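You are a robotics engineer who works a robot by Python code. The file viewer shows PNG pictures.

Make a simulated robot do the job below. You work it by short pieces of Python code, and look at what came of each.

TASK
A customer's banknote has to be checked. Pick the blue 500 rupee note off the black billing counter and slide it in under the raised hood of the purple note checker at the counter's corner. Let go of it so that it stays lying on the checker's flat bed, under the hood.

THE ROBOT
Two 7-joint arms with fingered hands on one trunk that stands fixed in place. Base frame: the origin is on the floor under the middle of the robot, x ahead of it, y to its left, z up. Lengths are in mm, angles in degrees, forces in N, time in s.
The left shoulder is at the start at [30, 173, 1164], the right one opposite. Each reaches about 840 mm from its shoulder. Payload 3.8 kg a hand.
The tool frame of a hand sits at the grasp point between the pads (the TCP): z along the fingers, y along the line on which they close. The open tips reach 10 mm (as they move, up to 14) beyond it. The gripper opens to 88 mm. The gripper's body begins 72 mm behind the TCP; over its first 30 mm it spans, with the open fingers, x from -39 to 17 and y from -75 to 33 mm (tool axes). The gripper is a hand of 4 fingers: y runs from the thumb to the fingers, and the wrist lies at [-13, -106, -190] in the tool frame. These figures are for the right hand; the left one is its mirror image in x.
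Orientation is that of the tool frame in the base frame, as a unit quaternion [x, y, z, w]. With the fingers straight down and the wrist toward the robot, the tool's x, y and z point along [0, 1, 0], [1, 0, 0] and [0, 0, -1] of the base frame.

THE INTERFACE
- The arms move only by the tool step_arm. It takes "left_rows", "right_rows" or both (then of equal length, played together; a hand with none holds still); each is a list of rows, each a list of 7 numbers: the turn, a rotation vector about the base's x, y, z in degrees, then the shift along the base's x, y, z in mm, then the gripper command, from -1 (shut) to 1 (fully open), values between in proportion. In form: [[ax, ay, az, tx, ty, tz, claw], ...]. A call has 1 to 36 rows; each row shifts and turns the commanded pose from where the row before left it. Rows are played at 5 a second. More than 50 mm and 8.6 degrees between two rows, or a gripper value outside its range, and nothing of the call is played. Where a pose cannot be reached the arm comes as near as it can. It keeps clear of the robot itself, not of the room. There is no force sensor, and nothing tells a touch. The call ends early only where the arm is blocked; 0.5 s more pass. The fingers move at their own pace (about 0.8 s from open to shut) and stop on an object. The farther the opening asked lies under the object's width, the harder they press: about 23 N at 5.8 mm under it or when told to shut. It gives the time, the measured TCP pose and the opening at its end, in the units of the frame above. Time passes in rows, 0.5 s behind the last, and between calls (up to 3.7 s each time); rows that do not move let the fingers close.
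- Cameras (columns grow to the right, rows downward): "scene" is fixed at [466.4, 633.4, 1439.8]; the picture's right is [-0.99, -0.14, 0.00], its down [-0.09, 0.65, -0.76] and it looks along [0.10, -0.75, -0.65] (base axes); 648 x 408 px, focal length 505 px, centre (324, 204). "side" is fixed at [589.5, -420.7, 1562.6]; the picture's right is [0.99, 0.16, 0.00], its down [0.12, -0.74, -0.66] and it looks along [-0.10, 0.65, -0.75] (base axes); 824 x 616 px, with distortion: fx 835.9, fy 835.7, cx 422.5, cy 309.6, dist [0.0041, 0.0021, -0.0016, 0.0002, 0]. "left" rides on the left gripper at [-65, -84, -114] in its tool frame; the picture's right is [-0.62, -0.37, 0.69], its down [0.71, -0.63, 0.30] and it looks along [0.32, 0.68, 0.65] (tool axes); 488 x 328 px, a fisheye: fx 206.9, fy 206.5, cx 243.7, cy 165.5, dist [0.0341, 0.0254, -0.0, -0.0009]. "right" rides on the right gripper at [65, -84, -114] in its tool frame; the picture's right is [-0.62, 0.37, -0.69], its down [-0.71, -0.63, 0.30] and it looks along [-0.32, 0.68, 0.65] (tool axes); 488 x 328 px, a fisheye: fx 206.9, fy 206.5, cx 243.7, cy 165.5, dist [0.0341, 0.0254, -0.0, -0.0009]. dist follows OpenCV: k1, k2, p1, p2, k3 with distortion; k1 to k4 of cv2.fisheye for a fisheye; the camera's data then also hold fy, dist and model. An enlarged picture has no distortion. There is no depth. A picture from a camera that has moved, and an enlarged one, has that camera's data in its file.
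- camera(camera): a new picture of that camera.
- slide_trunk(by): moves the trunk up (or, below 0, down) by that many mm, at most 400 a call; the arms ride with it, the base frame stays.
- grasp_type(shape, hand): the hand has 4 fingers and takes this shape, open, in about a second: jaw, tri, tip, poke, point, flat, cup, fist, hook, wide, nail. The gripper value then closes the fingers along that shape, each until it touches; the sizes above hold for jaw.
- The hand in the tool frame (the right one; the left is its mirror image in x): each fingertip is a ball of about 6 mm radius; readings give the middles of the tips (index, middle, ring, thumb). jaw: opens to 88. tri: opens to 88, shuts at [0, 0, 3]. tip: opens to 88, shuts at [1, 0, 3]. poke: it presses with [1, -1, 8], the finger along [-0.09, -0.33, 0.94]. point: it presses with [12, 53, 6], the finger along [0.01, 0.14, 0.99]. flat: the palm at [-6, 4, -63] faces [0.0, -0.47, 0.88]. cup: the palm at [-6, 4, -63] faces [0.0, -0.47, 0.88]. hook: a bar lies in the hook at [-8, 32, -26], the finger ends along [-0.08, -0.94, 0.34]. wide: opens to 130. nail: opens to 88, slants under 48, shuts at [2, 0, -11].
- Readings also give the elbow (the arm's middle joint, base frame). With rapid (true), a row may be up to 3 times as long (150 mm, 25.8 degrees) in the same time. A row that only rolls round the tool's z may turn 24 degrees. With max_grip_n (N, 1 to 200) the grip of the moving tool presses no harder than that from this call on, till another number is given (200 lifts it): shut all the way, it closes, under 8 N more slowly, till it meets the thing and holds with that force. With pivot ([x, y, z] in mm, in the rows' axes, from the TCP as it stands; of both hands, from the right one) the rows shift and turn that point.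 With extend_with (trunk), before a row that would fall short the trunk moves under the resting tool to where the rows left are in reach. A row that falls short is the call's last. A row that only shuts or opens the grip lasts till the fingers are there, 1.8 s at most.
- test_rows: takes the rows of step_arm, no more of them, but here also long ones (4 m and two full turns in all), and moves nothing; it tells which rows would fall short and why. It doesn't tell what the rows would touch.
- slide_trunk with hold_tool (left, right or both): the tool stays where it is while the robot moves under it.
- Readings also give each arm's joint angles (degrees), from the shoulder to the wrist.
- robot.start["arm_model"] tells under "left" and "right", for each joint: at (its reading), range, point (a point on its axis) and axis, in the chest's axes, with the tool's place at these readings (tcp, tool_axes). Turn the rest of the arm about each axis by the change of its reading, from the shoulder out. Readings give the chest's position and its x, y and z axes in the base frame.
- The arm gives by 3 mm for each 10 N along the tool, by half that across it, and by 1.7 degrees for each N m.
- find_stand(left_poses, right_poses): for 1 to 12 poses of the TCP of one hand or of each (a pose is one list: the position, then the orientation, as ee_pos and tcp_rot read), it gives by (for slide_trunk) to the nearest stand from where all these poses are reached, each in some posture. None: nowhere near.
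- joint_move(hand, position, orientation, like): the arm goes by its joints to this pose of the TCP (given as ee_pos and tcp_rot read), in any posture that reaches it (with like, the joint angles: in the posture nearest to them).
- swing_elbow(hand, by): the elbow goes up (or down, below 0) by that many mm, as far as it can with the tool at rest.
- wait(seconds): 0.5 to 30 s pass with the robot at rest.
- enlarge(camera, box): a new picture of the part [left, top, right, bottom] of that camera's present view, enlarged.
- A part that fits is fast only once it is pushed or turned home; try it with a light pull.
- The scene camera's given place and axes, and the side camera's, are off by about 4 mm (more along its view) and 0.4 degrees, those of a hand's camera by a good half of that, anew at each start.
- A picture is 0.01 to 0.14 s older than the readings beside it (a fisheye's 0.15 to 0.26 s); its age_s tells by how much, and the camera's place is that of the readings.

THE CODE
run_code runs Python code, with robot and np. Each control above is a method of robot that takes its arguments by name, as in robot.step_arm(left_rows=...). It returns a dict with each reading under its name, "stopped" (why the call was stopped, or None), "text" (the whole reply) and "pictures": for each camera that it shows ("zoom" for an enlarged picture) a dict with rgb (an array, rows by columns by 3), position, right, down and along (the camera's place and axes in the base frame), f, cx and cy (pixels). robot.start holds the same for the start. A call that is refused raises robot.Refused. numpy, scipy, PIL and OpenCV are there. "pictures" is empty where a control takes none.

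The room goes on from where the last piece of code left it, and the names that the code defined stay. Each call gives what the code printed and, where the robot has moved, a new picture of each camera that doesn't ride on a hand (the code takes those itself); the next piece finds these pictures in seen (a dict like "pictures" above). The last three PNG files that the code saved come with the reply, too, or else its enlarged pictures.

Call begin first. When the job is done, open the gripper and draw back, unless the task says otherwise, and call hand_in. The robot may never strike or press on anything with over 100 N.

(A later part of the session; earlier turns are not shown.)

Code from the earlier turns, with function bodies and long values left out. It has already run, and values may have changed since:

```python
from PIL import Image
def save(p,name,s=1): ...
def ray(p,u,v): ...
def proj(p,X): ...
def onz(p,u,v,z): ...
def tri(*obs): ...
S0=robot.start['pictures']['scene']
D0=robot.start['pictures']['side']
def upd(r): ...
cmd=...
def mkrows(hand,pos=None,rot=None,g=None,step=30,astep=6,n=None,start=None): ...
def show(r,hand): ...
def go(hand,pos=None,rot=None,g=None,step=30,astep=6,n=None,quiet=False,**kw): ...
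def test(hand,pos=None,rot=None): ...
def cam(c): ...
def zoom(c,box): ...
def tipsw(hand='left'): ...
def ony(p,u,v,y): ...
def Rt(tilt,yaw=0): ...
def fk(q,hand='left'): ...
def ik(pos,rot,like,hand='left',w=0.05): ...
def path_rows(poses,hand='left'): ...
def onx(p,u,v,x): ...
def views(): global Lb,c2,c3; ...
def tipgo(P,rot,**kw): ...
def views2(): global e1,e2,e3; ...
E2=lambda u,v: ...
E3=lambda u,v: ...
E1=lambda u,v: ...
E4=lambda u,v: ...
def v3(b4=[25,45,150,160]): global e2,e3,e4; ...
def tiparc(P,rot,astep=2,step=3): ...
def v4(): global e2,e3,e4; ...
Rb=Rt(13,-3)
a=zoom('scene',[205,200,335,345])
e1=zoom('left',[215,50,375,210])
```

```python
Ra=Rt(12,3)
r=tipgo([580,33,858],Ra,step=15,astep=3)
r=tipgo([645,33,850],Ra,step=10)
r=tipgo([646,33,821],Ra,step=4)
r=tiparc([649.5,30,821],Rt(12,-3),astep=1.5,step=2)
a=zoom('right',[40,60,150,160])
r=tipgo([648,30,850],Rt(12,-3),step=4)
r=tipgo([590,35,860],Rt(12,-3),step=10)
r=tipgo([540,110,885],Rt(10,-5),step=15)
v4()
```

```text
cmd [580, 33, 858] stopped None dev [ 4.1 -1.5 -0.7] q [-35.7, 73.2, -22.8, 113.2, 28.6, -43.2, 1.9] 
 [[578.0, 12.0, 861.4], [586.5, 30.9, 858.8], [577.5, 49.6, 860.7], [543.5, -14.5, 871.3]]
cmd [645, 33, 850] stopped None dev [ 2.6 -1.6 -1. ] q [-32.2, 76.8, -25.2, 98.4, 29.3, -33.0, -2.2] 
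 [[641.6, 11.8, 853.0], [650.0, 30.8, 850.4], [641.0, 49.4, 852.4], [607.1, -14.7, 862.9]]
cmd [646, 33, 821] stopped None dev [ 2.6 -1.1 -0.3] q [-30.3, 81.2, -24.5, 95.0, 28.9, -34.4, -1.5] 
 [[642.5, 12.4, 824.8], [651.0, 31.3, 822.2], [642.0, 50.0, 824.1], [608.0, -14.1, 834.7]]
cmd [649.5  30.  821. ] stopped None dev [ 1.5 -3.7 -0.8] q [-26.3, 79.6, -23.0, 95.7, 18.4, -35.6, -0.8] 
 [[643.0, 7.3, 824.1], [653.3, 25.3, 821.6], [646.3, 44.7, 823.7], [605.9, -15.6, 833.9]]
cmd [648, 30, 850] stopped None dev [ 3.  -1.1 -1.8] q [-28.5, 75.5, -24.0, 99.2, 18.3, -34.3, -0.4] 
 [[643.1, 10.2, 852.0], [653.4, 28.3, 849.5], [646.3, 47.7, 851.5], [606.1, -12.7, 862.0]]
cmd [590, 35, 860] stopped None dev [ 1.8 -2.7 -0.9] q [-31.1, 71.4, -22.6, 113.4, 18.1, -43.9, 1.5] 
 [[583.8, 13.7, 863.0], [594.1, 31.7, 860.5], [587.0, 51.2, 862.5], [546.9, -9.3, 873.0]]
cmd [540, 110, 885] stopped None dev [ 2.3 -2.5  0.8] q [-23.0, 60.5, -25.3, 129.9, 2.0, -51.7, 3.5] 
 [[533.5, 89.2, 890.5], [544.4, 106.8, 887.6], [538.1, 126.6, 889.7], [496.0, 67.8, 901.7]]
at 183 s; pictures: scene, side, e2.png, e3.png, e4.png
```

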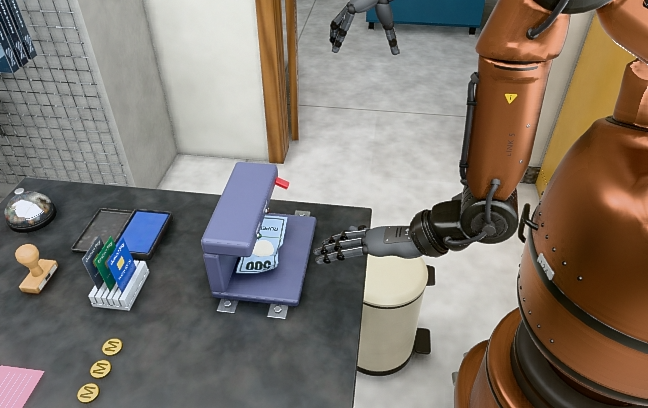

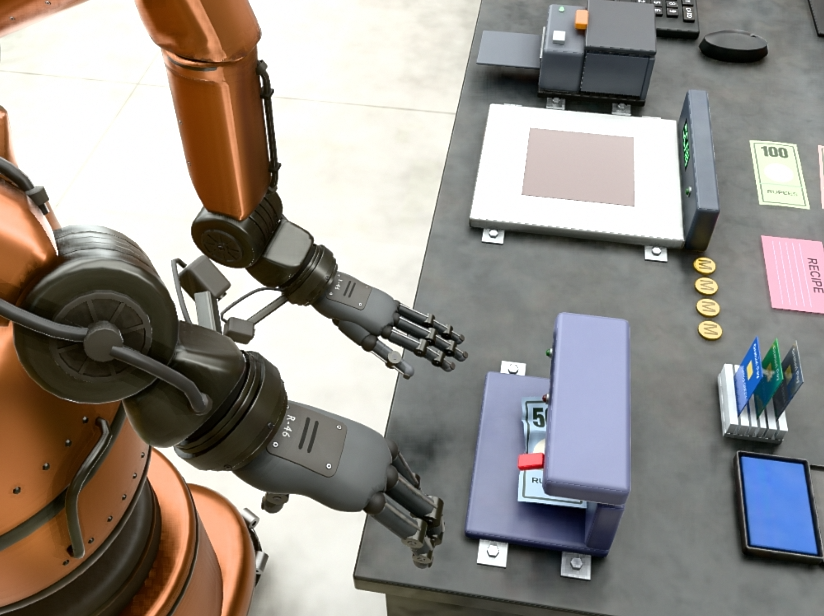

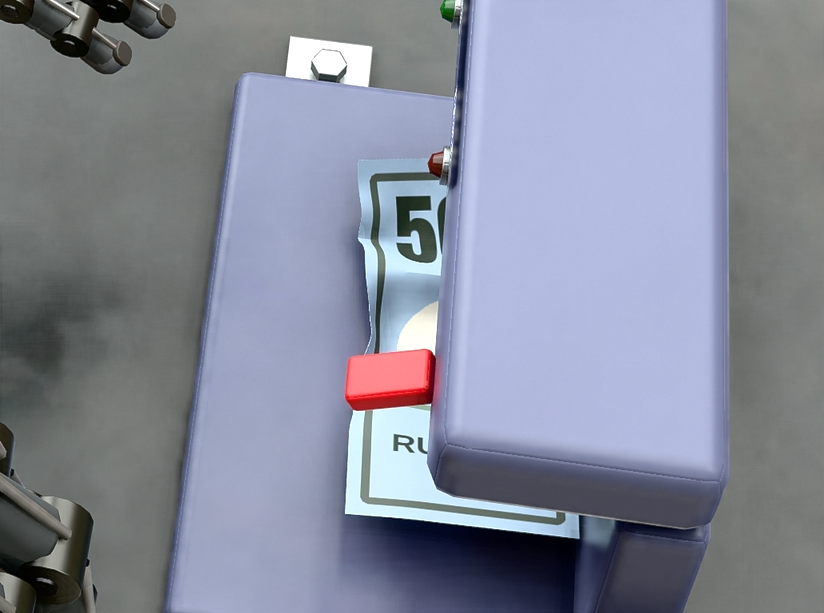

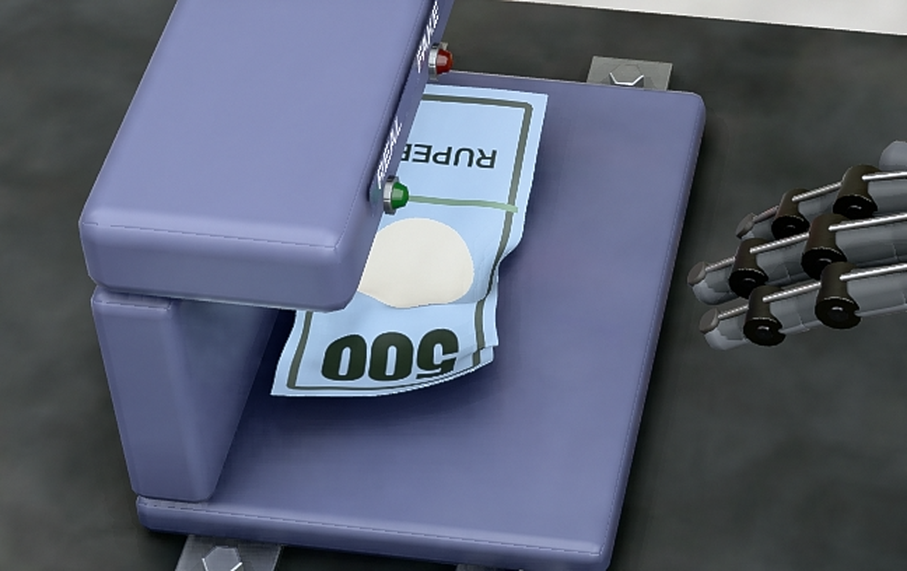

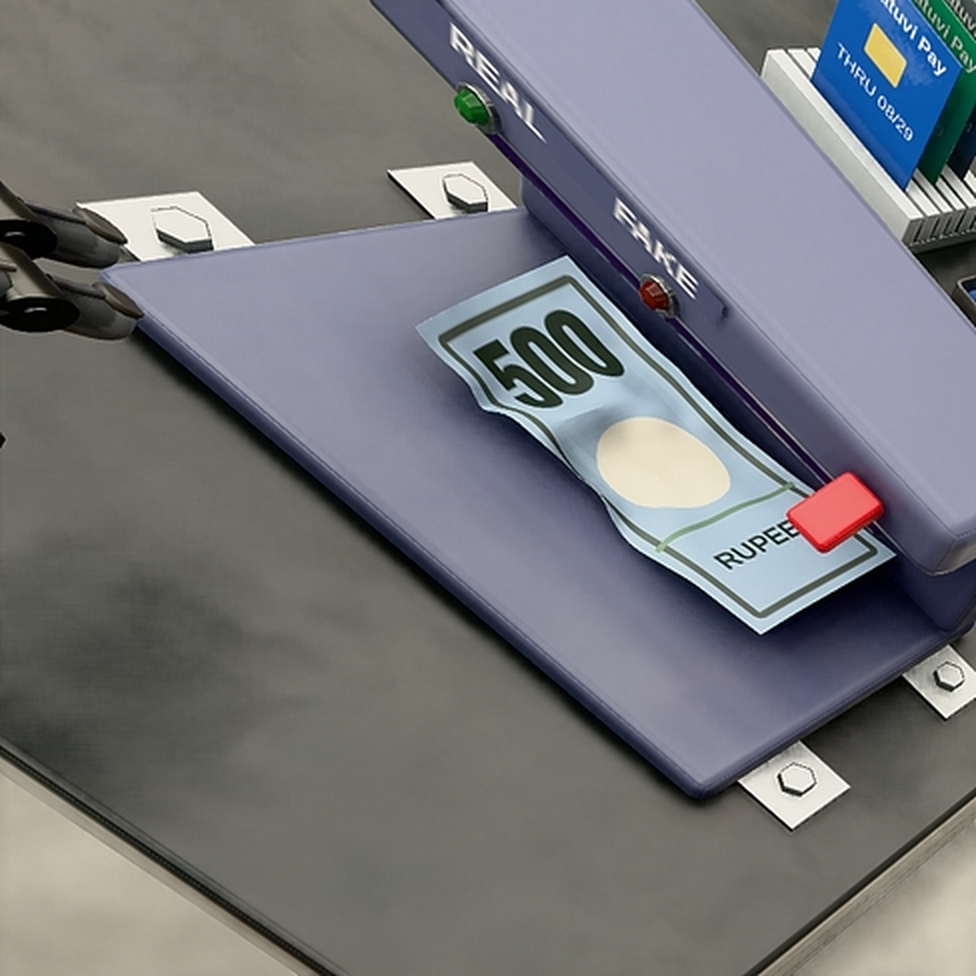

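```python
print('+y near',tri(E2(358,161),E3(494,360),E4(415,328)))
print('+y far',tri(E3(270,395),E4(568,256)))
print('-y near',tri(E2(346,513),E3(548,94),E4(761,634)))
print('-y far',tri(E2(579,539),E4(895,557)))
print('circle c',tri(E3(410,262),E4(662,463)))
test('left',[470,240,1030],Rt(15))
r=go('left',[470,240,1030],Rt(15),step=25)
r=upd(robot.grasp_type(shape='jaw',hand='left'));cmd['left'][2]=1.0;show(r,'left')
robot.wait(seconds=5)
e4=zoom('right',[40,60,150,160]);save(e4,'e4.png',2)
sd=cam('side');sc=cam('scene')
A=np.hstack([D0['rgb'][:,440:],sd['rgb'][:,440:]]);Image.fromarray(A.astype(np.uint8)).resize((1152,924),Image.LANCZOS).save('cmp.png')
B=np.hstack([S0['rgb'][140:,:380],sc['rgb'][140:,:380]]);Image.fromarray(B.astype(np.uint8)).resize((1368,482),Image.LANCZOS).save('cmp2.png')
```

```text
+y near (array([613.1, 101.2, 838.1]), [3.1, 2.3, 3.1])
+y far (array([676.8, 119.9, 833.8]), [1.6, 1.6])
-y near (array([620.2, -19. , 834.4]), [2.5, 2.7, 2.3])
-y far (array([685.1, -16.2, 832.6]), [1.7, 1.7])
circle c (array([651. ,  51.8, 823.1]), [2.6, 2.6])
every row is in reach
left fingertips at the last pose, as now bent (base frame): [[544.0, 228.0, 1071.0], [554.0, 247.0, 1068.0], [546.0, 266.0, 1070.0], [507.0, 204.0, 1080.0]]
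t 184.8 stopped None pos [472.1, 237.8, 1030.1] rot [0.7, 0.702, 0.093, 0.093] w 80.7 
  tips [[-9.8, 80.4, -21.0], [8.7, 89.1, -16.5], [27.8, 81.7, -20.1], [-34.4, 47.4, -38.2]] 
  q [-21.7, 21.6, -38.3, 135.6, -14.8, -29.1, -0.7] elbow [171.3, 242.6, 1444.8]
t 185.7 stopped None pos [470.9, 237.2, 1030.3] rot [0.7, 0.702, 0.094, 0.093] w 84.1 
  tips [[-5.0, 51.5, 1.8], [8.8, 53.0, 4.0], [24.4, 55.0, -2.0], [-9.5, -44.9, 3.1]] 
  q [-21.7, 21.7, -38.3, 135.7, -14.7, -29.2, -0.8] elbow [171.7, 240.1, 1446.3]
at 191 s; pictures: scene, side, e4.png, cmp.png, cmp2.png
```

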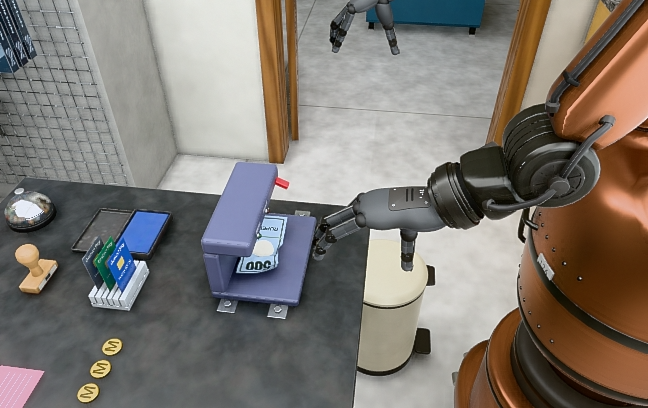

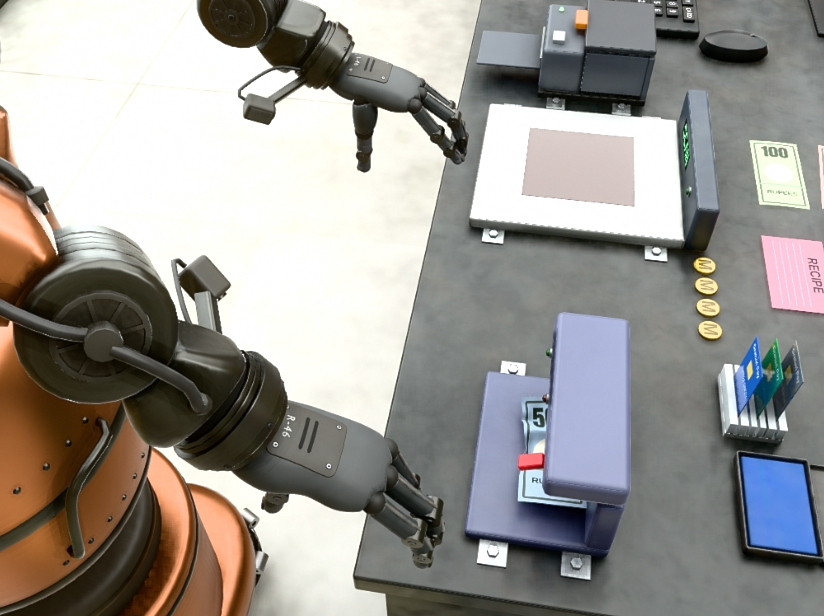

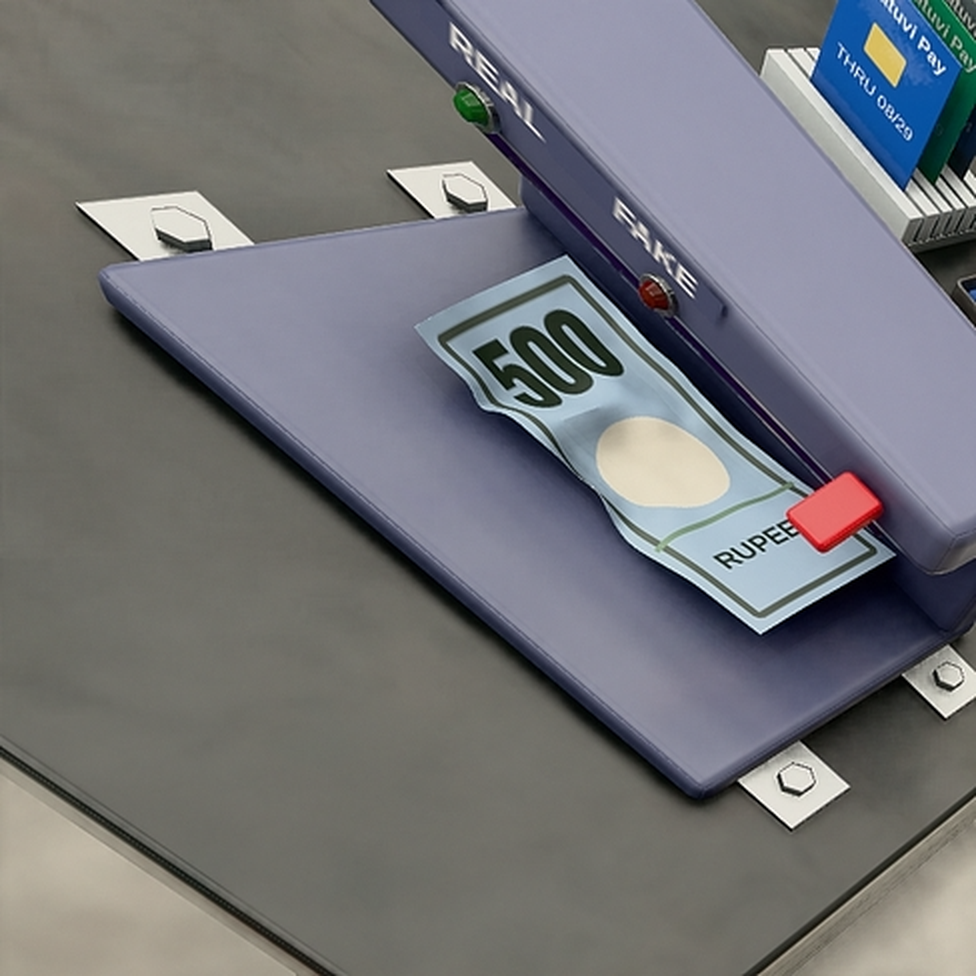

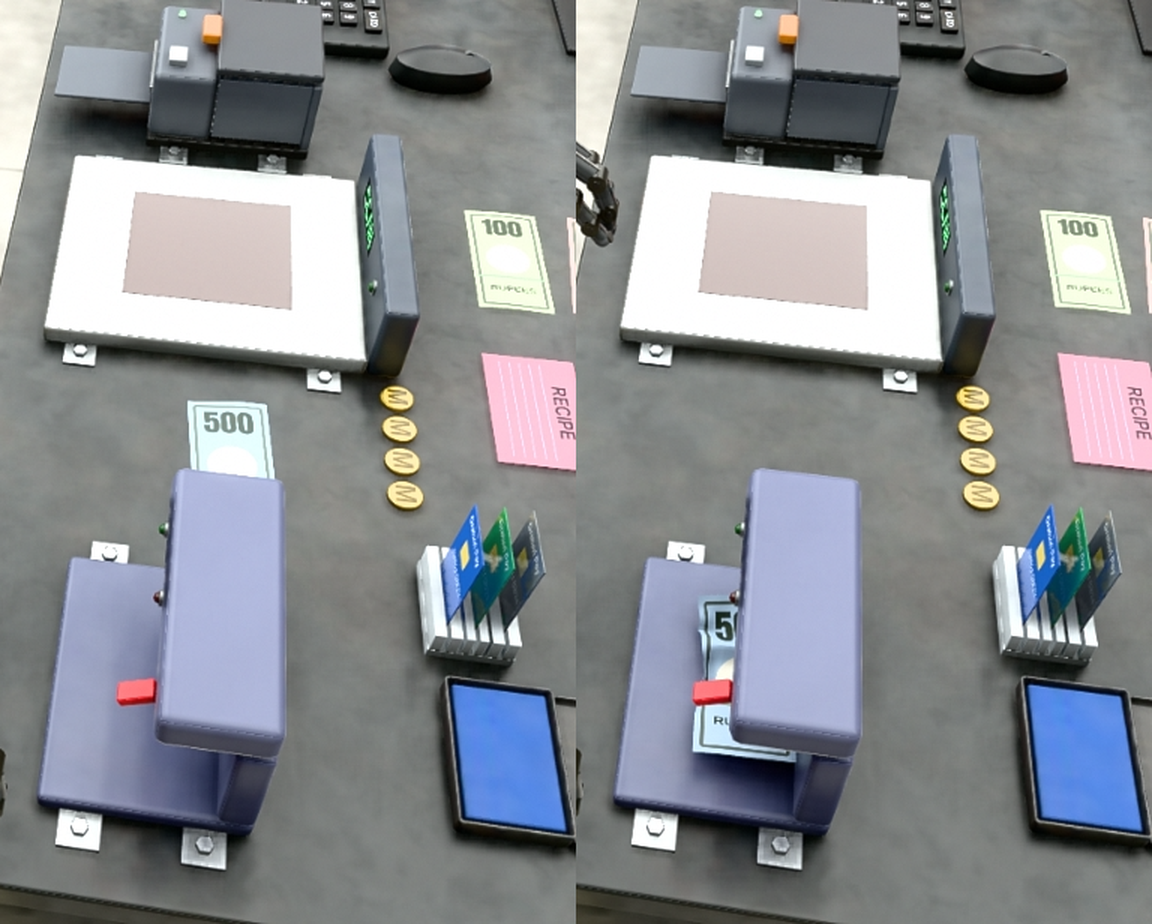

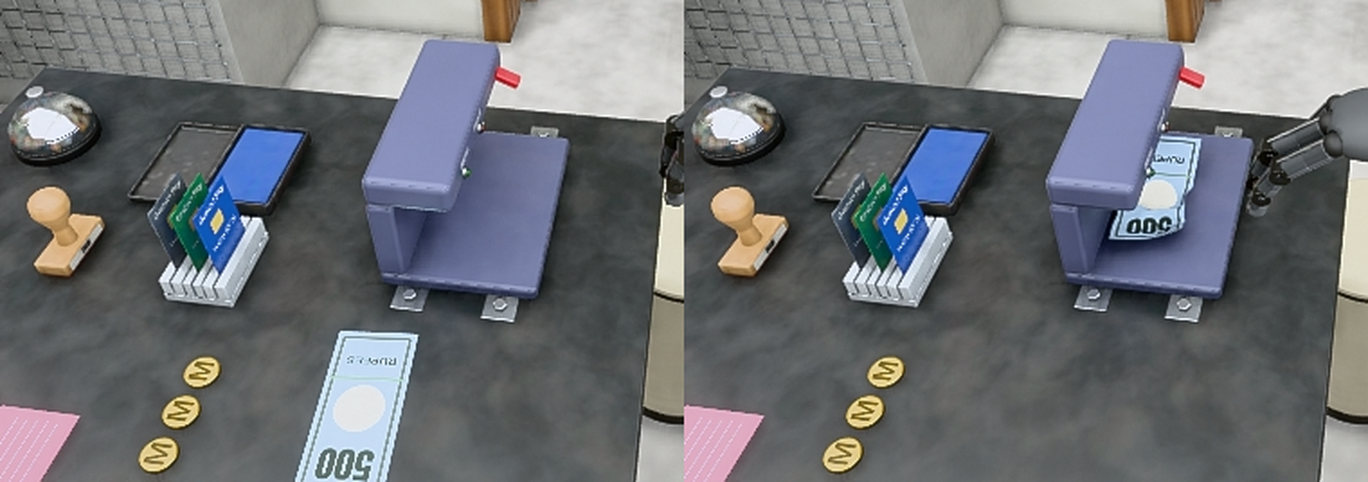

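Request:
hand_in()

```text
Handed in.
```

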